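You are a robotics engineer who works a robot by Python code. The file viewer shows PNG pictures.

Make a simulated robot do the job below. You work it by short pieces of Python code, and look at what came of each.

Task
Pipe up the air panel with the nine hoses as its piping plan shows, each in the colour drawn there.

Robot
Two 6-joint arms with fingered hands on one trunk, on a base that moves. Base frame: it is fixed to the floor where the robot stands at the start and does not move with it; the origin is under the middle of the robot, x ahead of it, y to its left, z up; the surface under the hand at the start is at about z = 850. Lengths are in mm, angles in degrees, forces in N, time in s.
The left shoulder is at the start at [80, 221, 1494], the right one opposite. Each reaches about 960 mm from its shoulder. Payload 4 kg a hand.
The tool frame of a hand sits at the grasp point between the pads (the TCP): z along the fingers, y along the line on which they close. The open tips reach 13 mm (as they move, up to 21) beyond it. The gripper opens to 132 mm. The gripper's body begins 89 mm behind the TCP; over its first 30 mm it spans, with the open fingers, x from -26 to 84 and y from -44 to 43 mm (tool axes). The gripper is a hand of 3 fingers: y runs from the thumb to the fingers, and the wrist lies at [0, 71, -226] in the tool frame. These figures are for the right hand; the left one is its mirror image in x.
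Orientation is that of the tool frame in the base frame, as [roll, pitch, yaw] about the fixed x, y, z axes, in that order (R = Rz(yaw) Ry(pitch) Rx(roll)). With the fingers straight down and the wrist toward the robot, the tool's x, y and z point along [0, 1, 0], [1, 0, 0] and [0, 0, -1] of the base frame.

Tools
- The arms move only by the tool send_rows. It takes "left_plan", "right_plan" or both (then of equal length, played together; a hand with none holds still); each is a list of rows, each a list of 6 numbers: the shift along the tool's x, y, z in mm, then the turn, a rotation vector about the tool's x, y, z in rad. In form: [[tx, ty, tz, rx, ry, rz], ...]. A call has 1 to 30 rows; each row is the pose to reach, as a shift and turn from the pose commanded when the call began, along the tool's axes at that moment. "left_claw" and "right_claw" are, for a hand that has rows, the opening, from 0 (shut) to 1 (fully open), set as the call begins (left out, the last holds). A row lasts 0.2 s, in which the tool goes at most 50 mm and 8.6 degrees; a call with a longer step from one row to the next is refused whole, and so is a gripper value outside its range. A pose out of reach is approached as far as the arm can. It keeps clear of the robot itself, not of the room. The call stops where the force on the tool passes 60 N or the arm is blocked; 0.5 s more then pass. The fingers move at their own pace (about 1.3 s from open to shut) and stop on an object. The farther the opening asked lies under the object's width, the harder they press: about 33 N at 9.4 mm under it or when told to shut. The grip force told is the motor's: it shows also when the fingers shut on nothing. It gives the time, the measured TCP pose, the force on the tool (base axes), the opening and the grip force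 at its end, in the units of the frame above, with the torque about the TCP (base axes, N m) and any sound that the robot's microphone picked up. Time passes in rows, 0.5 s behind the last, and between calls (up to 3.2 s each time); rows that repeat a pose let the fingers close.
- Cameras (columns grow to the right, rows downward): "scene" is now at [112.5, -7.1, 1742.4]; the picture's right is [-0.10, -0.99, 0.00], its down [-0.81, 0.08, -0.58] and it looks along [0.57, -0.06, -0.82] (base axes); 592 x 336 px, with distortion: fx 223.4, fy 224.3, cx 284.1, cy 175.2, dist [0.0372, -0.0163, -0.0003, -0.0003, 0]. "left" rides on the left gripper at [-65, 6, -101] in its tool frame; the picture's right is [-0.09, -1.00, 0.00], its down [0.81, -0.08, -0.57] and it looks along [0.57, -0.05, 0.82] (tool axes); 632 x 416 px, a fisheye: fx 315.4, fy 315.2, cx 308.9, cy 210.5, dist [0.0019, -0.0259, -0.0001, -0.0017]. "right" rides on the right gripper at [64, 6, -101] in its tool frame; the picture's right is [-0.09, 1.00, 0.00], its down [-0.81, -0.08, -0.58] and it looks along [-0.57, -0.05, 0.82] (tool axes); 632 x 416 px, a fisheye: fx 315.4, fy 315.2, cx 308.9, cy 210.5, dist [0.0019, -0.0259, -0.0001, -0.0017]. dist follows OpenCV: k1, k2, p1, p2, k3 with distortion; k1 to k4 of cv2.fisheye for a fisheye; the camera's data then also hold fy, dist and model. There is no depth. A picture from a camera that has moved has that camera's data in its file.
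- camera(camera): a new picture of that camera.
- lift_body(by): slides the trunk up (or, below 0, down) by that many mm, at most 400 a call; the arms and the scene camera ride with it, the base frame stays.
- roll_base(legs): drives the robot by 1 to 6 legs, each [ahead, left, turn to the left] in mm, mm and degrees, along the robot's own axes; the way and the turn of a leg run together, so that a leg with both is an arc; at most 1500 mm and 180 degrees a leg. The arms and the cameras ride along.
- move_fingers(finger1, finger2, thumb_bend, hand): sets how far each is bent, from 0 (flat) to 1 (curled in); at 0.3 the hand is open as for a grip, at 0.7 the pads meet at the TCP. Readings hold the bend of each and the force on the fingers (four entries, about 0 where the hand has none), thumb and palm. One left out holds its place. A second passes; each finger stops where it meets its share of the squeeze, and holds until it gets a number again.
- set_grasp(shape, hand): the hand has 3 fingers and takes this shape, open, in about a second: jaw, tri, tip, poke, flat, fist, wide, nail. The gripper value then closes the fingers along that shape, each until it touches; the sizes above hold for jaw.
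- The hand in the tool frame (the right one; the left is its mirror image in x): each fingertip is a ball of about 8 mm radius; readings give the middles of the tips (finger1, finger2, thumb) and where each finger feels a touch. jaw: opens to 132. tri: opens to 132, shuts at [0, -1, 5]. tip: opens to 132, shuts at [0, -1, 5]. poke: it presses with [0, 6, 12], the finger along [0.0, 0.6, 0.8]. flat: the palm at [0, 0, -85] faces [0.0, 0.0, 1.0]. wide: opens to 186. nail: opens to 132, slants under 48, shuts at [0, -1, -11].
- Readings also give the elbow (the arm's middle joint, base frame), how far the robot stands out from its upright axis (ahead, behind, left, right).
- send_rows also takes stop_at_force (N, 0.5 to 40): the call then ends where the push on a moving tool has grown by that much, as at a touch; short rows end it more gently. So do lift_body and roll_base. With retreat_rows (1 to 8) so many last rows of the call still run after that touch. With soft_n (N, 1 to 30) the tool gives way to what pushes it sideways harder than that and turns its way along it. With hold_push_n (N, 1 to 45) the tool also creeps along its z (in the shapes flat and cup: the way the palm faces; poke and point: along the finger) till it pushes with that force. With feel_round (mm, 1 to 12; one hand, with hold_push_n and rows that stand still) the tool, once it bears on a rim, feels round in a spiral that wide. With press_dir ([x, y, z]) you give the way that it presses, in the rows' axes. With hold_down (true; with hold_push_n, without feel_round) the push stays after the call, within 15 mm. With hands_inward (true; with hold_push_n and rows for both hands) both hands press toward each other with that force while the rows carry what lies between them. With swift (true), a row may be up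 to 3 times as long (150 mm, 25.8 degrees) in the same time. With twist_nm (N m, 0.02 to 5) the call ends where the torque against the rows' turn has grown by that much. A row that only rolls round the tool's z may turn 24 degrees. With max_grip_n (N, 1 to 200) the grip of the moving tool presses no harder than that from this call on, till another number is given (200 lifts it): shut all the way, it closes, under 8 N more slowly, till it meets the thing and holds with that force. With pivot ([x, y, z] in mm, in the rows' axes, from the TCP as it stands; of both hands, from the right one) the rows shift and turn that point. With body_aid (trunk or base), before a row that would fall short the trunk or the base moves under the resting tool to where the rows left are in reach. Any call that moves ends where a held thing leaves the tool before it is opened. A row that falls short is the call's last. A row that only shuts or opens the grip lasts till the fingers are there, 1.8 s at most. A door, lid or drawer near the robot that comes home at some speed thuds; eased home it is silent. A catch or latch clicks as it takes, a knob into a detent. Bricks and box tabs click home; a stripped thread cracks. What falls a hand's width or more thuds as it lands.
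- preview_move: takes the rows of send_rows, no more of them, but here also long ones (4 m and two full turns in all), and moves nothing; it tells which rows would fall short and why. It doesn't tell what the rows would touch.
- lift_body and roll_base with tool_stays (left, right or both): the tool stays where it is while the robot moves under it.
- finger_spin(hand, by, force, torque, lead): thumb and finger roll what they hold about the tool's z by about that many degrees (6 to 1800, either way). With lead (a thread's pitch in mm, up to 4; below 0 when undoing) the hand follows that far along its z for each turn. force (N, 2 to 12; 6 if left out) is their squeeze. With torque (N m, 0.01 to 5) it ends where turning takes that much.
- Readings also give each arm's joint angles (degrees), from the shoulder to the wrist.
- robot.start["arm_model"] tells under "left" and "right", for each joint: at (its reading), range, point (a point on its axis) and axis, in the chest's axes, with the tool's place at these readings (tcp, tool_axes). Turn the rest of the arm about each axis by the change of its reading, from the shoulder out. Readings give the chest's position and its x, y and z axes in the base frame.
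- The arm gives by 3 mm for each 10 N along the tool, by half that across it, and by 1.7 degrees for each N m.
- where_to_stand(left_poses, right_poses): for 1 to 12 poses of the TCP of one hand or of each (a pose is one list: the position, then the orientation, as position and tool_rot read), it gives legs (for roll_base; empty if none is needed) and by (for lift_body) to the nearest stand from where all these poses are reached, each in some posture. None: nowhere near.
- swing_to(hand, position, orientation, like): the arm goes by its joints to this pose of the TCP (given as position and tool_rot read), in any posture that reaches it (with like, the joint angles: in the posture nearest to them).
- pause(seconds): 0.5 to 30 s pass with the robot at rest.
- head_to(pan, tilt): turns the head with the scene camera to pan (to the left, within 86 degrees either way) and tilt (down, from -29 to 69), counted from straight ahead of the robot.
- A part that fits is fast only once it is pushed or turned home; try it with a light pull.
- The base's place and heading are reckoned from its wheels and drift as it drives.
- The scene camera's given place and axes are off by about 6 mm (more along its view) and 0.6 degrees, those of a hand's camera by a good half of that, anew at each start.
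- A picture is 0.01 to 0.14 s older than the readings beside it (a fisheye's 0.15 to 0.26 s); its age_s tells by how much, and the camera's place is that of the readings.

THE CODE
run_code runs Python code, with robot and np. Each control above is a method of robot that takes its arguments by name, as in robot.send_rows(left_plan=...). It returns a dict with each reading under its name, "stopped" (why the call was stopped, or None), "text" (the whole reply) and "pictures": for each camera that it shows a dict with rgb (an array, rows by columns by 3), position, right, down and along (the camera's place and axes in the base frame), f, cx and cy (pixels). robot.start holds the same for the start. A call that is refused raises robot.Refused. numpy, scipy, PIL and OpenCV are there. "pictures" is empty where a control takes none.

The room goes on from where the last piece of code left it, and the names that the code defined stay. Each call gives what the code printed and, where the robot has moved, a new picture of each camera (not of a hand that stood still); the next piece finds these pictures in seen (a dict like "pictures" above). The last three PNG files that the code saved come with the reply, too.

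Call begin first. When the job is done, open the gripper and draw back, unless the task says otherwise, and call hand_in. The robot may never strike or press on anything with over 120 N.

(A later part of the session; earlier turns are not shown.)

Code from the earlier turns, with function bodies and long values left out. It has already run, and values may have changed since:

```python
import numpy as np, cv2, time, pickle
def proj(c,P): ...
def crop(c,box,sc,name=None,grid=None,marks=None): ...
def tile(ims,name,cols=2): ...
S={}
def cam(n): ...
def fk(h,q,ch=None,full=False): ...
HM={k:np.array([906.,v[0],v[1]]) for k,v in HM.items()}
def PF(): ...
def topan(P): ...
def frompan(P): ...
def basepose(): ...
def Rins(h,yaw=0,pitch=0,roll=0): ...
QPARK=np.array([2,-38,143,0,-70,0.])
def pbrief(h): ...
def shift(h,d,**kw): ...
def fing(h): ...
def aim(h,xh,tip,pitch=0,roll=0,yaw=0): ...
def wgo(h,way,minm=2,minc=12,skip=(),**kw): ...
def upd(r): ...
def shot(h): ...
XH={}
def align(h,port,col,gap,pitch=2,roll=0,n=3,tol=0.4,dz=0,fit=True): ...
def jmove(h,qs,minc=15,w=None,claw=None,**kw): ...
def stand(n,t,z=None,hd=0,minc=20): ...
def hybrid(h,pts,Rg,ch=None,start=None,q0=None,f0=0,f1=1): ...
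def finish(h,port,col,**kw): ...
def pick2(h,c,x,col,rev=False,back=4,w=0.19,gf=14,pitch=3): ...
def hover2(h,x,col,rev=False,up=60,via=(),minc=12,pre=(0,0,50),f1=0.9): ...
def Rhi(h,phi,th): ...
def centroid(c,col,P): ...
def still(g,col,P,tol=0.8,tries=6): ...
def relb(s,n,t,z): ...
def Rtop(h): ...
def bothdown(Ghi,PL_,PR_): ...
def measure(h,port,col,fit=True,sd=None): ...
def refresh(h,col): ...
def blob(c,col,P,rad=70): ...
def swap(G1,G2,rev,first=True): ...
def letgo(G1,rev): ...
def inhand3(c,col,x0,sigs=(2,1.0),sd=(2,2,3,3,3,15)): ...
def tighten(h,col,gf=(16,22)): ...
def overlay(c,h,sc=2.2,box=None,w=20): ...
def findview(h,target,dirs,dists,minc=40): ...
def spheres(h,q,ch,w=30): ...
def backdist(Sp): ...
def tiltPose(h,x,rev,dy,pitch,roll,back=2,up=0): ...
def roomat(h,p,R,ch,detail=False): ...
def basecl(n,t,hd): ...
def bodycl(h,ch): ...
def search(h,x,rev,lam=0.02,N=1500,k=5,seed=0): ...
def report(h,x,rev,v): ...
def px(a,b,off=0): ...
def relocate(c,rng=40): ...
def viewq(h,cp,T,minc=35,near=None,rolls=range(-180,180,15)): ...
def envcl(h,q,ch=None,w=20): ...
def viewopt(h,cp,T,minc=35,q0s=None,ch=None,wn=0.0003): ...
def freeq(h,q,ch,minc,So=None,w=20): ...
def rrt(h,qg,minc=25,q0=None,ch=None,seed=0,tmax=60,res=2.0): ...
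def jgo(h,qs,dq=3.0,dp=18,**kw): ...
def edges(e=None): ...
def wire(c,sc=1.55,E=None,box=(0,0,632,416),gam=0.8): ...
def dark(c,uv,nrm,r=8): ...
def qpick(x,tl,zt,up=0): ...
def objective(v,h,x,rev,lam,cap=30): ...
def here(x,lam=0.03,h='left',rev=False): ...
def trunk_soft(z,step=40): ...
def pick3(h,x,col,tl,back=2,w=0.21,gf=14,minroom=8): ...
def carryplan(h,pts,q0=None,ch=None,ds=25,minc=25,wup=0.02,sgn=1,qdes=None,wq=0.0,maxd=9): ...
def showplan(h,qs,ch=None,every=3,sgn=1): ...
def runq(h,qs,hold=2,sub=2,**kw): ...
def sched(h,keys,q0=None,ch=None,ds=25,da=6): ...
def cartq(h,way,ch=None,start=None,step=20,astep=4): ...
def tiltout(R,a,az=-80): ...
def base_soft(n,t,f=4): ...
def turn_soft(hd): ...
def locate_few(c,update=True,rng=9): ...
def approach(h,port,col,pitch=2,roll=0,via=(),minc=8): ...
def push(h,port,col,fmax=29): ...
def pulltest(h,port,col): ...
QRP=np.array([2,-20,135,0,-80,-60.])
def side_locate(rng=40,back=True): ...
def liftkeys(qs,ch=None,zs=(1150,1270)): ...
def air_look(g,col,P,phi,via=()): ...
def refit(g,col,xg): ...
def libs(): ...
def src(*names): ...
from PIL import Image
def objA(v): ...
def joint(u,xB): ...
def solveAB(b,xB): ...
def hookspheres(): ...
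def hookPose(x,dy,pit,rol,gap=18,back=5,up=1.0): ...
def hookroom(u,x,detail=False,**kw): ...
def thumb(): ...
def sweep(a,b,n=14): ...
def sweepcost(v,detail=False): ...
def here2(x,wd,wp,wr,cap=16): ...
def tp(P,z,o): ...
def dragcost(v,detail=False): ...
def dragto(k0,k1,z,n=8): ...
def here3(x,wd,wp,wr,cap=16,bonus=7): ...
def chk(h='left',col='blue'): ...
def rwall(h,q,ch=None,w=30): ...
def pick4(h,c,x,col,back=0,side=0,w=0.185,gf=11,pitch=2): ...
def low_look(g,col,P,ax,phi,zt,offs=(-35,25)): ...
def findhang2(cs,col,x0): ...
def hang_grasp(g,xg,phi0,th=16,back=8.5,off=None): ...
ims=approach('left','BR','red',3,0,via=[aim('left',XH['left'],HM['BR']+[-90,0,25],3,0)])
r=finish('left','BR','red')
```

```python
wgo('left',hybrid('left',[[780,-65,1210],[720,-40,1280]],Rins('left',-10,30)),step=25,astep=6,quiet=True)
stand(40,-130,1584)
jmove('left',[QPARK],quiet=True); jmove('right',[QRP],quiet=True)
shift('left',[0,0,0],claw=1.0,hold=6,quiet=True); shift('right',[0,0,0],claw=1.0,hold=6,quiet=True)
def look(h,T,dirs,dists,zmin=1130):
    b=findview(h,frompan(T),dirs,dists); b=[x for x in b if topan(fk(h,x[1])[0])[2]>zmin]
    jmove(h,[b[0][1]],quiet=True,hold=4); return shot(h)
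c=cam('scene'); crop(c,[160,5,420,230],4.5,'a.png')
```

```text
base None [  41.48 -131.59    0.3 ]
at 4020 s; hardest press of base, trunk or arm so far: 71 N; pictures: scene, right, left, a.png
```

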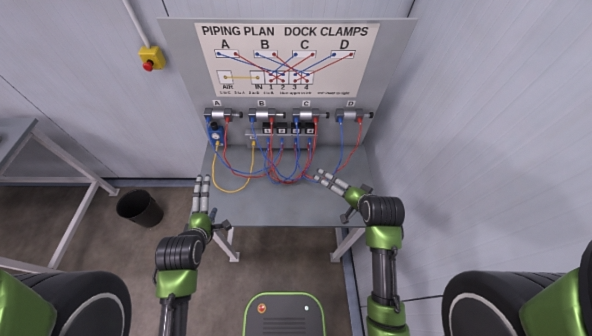

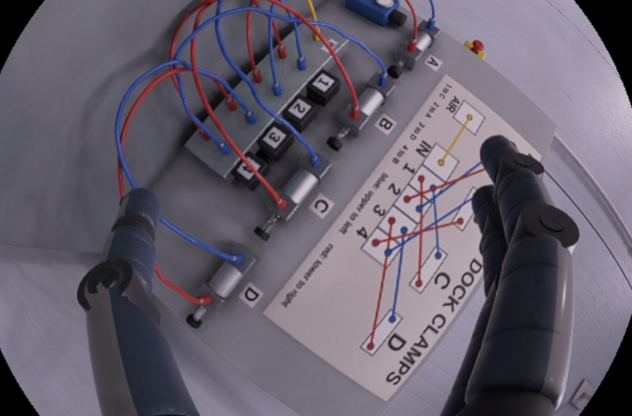

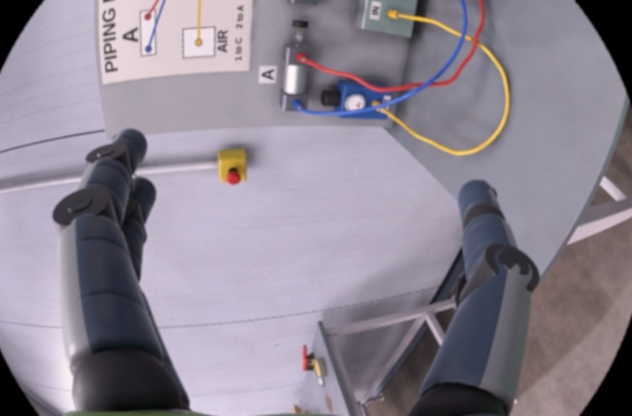

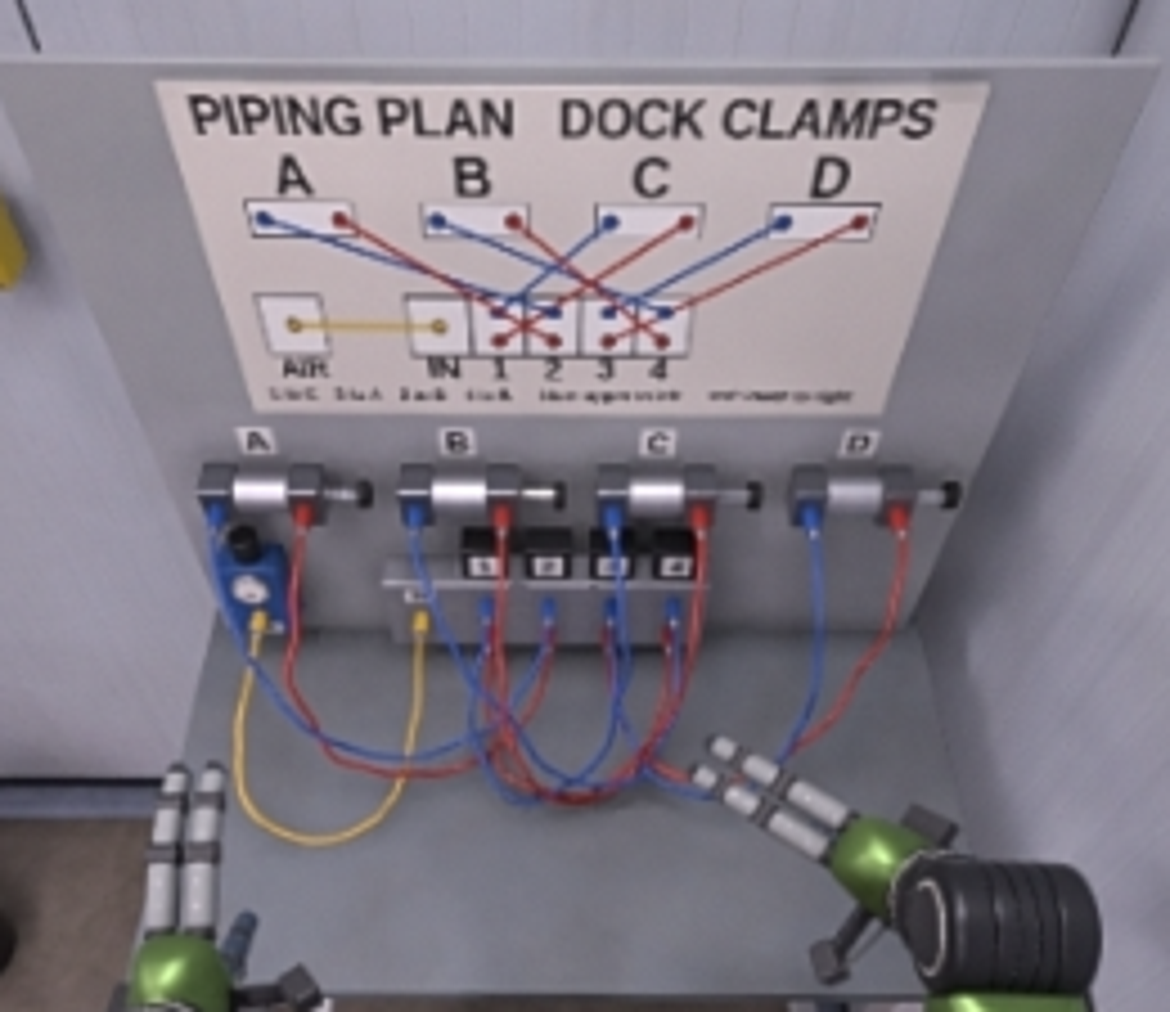

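```python
stand(130,-130,1584)
dirs=[(-0.75,0,0.65),(-0.85,0,0.55),(-0.6,0,0.8),(-0.75,0.15,0.65),(-0.75,-0.15,0.65)]
V1=look('right',[890,-150,1010],dirs,[300,340,380])
V2=look('right',[890,-380,1040],dirs,[280,320,360])
jmove('right',[QRP],quiet=True)
V3=look('left',[890,130,1010],dirs,[300,340,380])
jmove('left',[QPARK],quiet=True)
from PIL import ImageDraw
def portcrops(c,names,sc=5,r=26):
    out=[]
    for k in names:
        uv=proj(c,frompan(HM[k]+[-12,0,0]))[0]; im=Image.fromarray(c['rgb']).crop((int(uv[0]-r),int(uv[1]-r),int(uv[0]+r),int(uv[1]+r))).resize((2*r*sc,2*r*sc),Image.BICUBIC)
        ImageDraw.Draw(im).text((4,4),k,fill=(255,255,0)); out.append(im)
    return out
ims=portcrops(V1,['1U','2U','3U','4U','1L','2L','3L','4L','BR','CL'])+portcrops(V2,['CR','DL','DR'])+portcrops(V3,['AL','AR','BL','AIR','IN'])
tile(ims,'a.png',6); crop(V1,[0,0,632,416],2,'b.png'); crop(V3,[0,0,632,416],2,'c.png')
```

```text
base None [ 124.96 -126.55    0.  ]
at 4043 s; hardest press of base, trunk or arm so far: 71 N; pictures: scene, right, left, a.png, b.png, c.png
```

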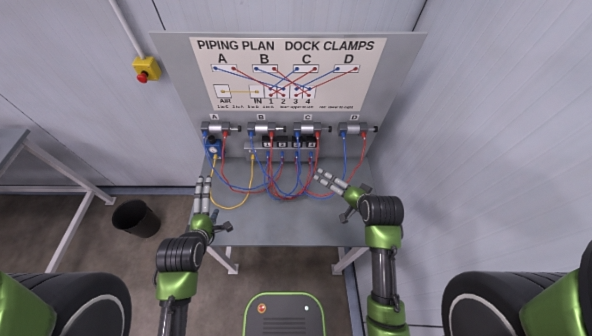

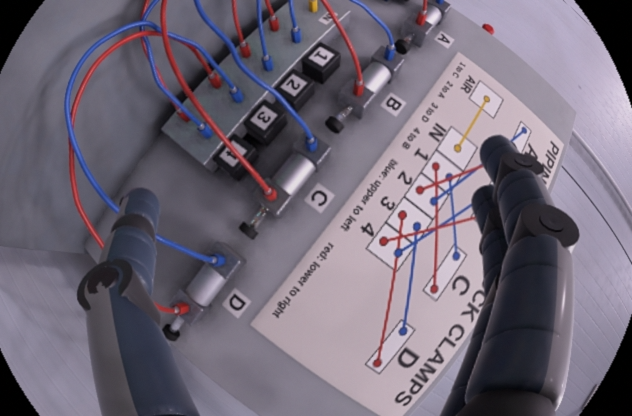

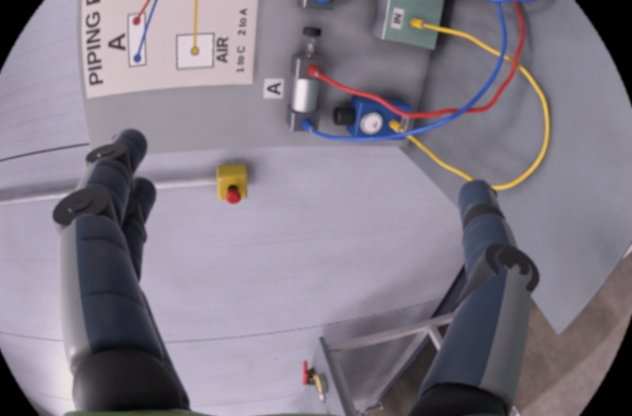

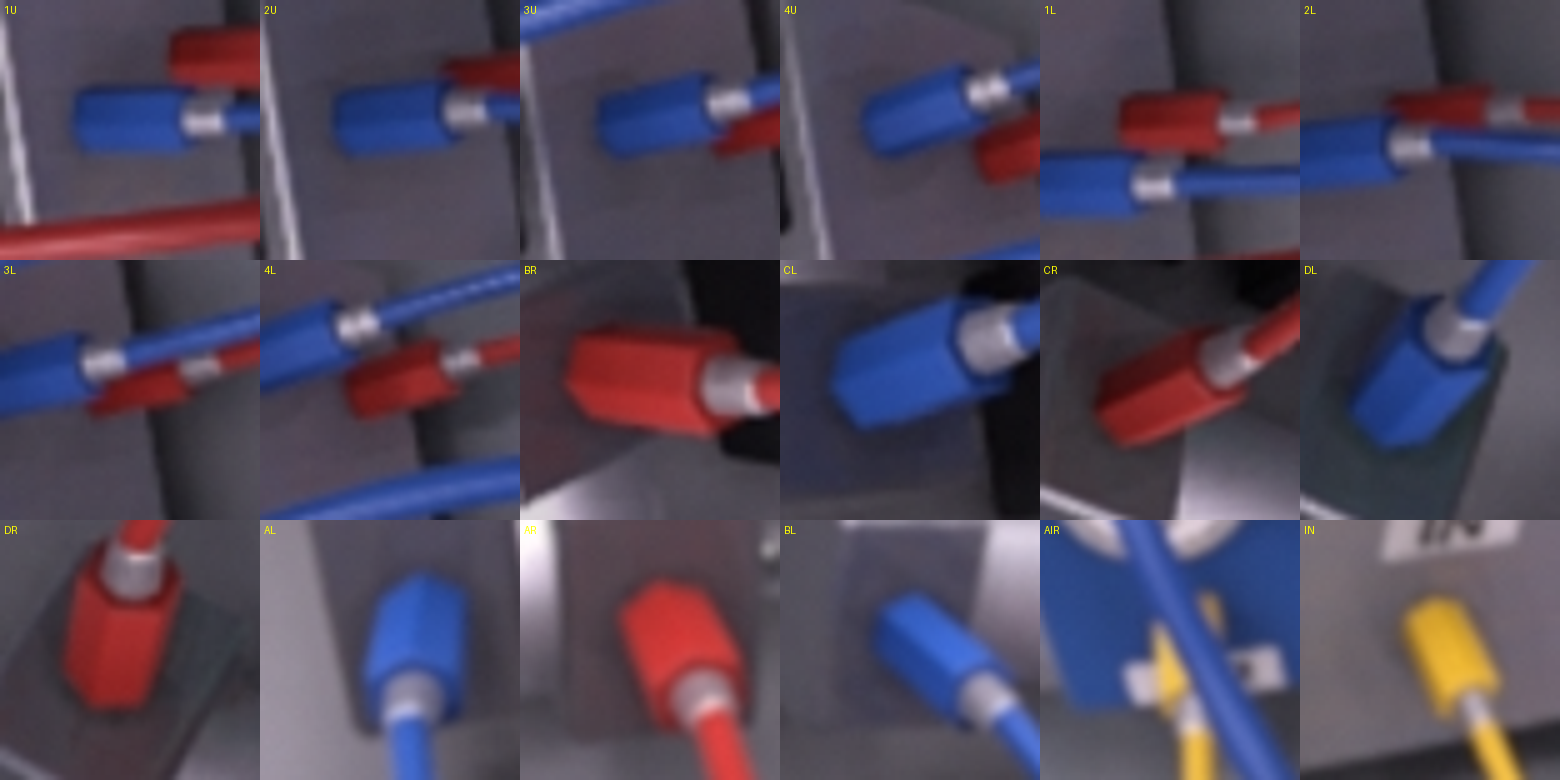

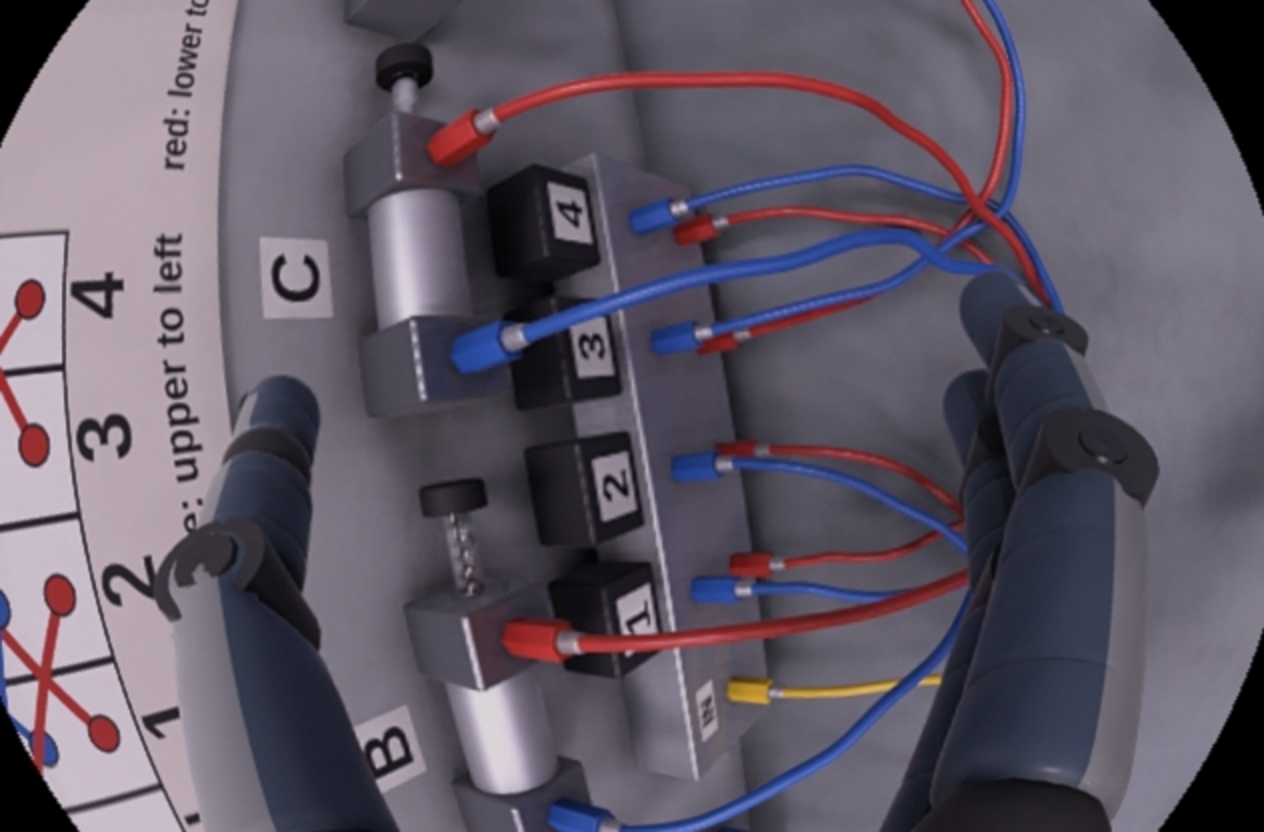

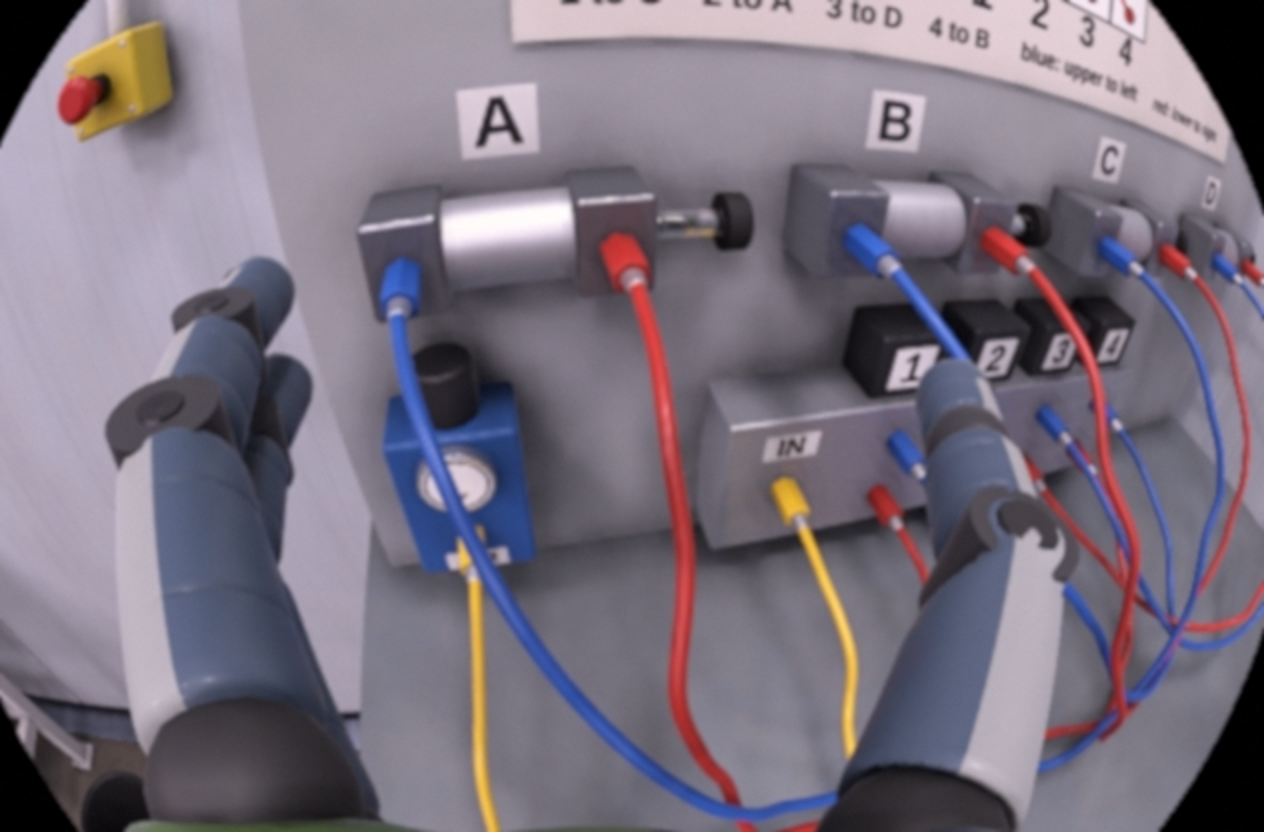

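```python
V4=look('left',[895,216,935],[(-0.7,-0.45,0.6),(-0.7,-0.3,0.65),(-0.6,0.45,0.65)],[340,380,420])
jmove('left',[QPARK],quiet=True)
tile(portcrops(V4,['AIR','IN'],sc=7),'a.png',2)
stand(-20,-100,1584)
upd(robot.pause(seconds=3))
print(pbrief('left'),pbrief('right'),S['hardest press of base, trunk or arm so far'] if 'hardest press of base, trunk or arm so far' in S else '')
c=cam('scene'); crop(c,[90,0,420,240],3.6,'b.png')
```

```text
base None [ -20.14 -104.03    0.2 ]
left pan=[ 404.17  130.48 1191.58] F=[0.01 1.   0.4 ] w=130.5 g=0.1 stop=None right pan=[ 457.89 -255.41 1177.08] F=[-0.21 -0.5   0.  ] w=132.0 g=0.0 stop=None 71 N
at 4060 s; hardest press of base, trunk or arm so far: 71 N; pictures: scene, right, left, a.png, b.png
```

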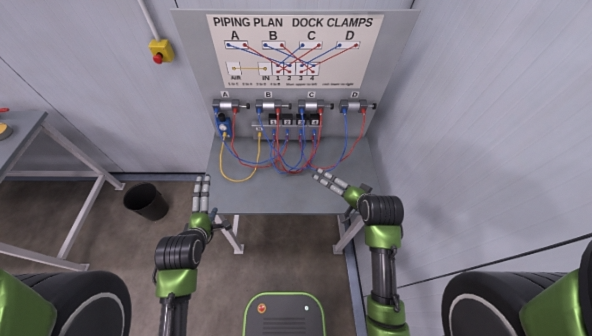

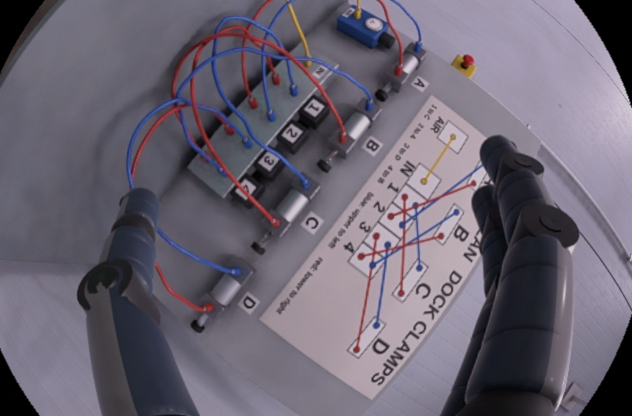

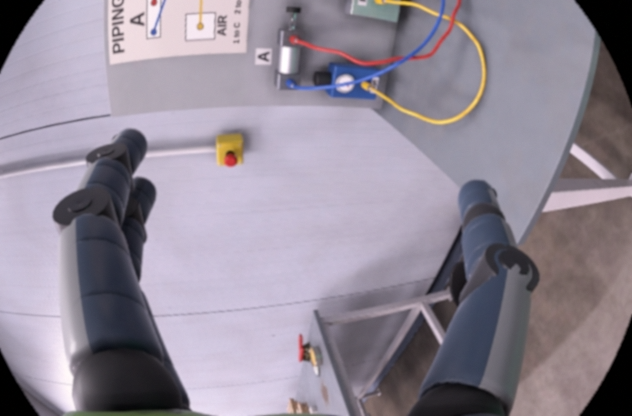

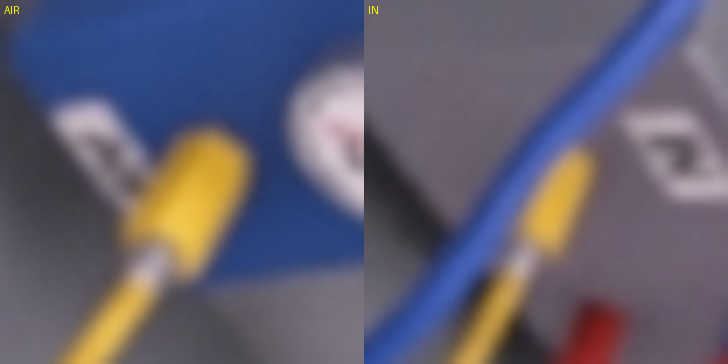

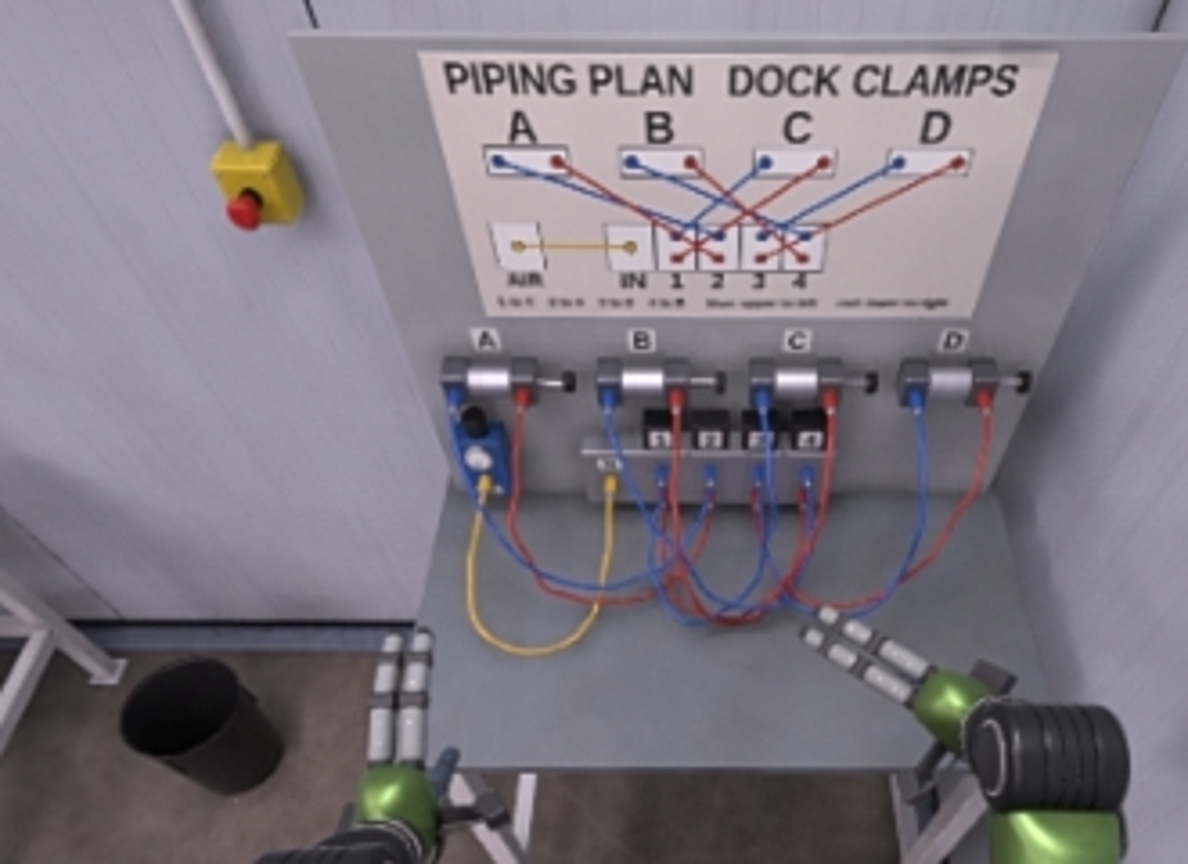

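Request:
hand_in()

```text
Handed in.
```

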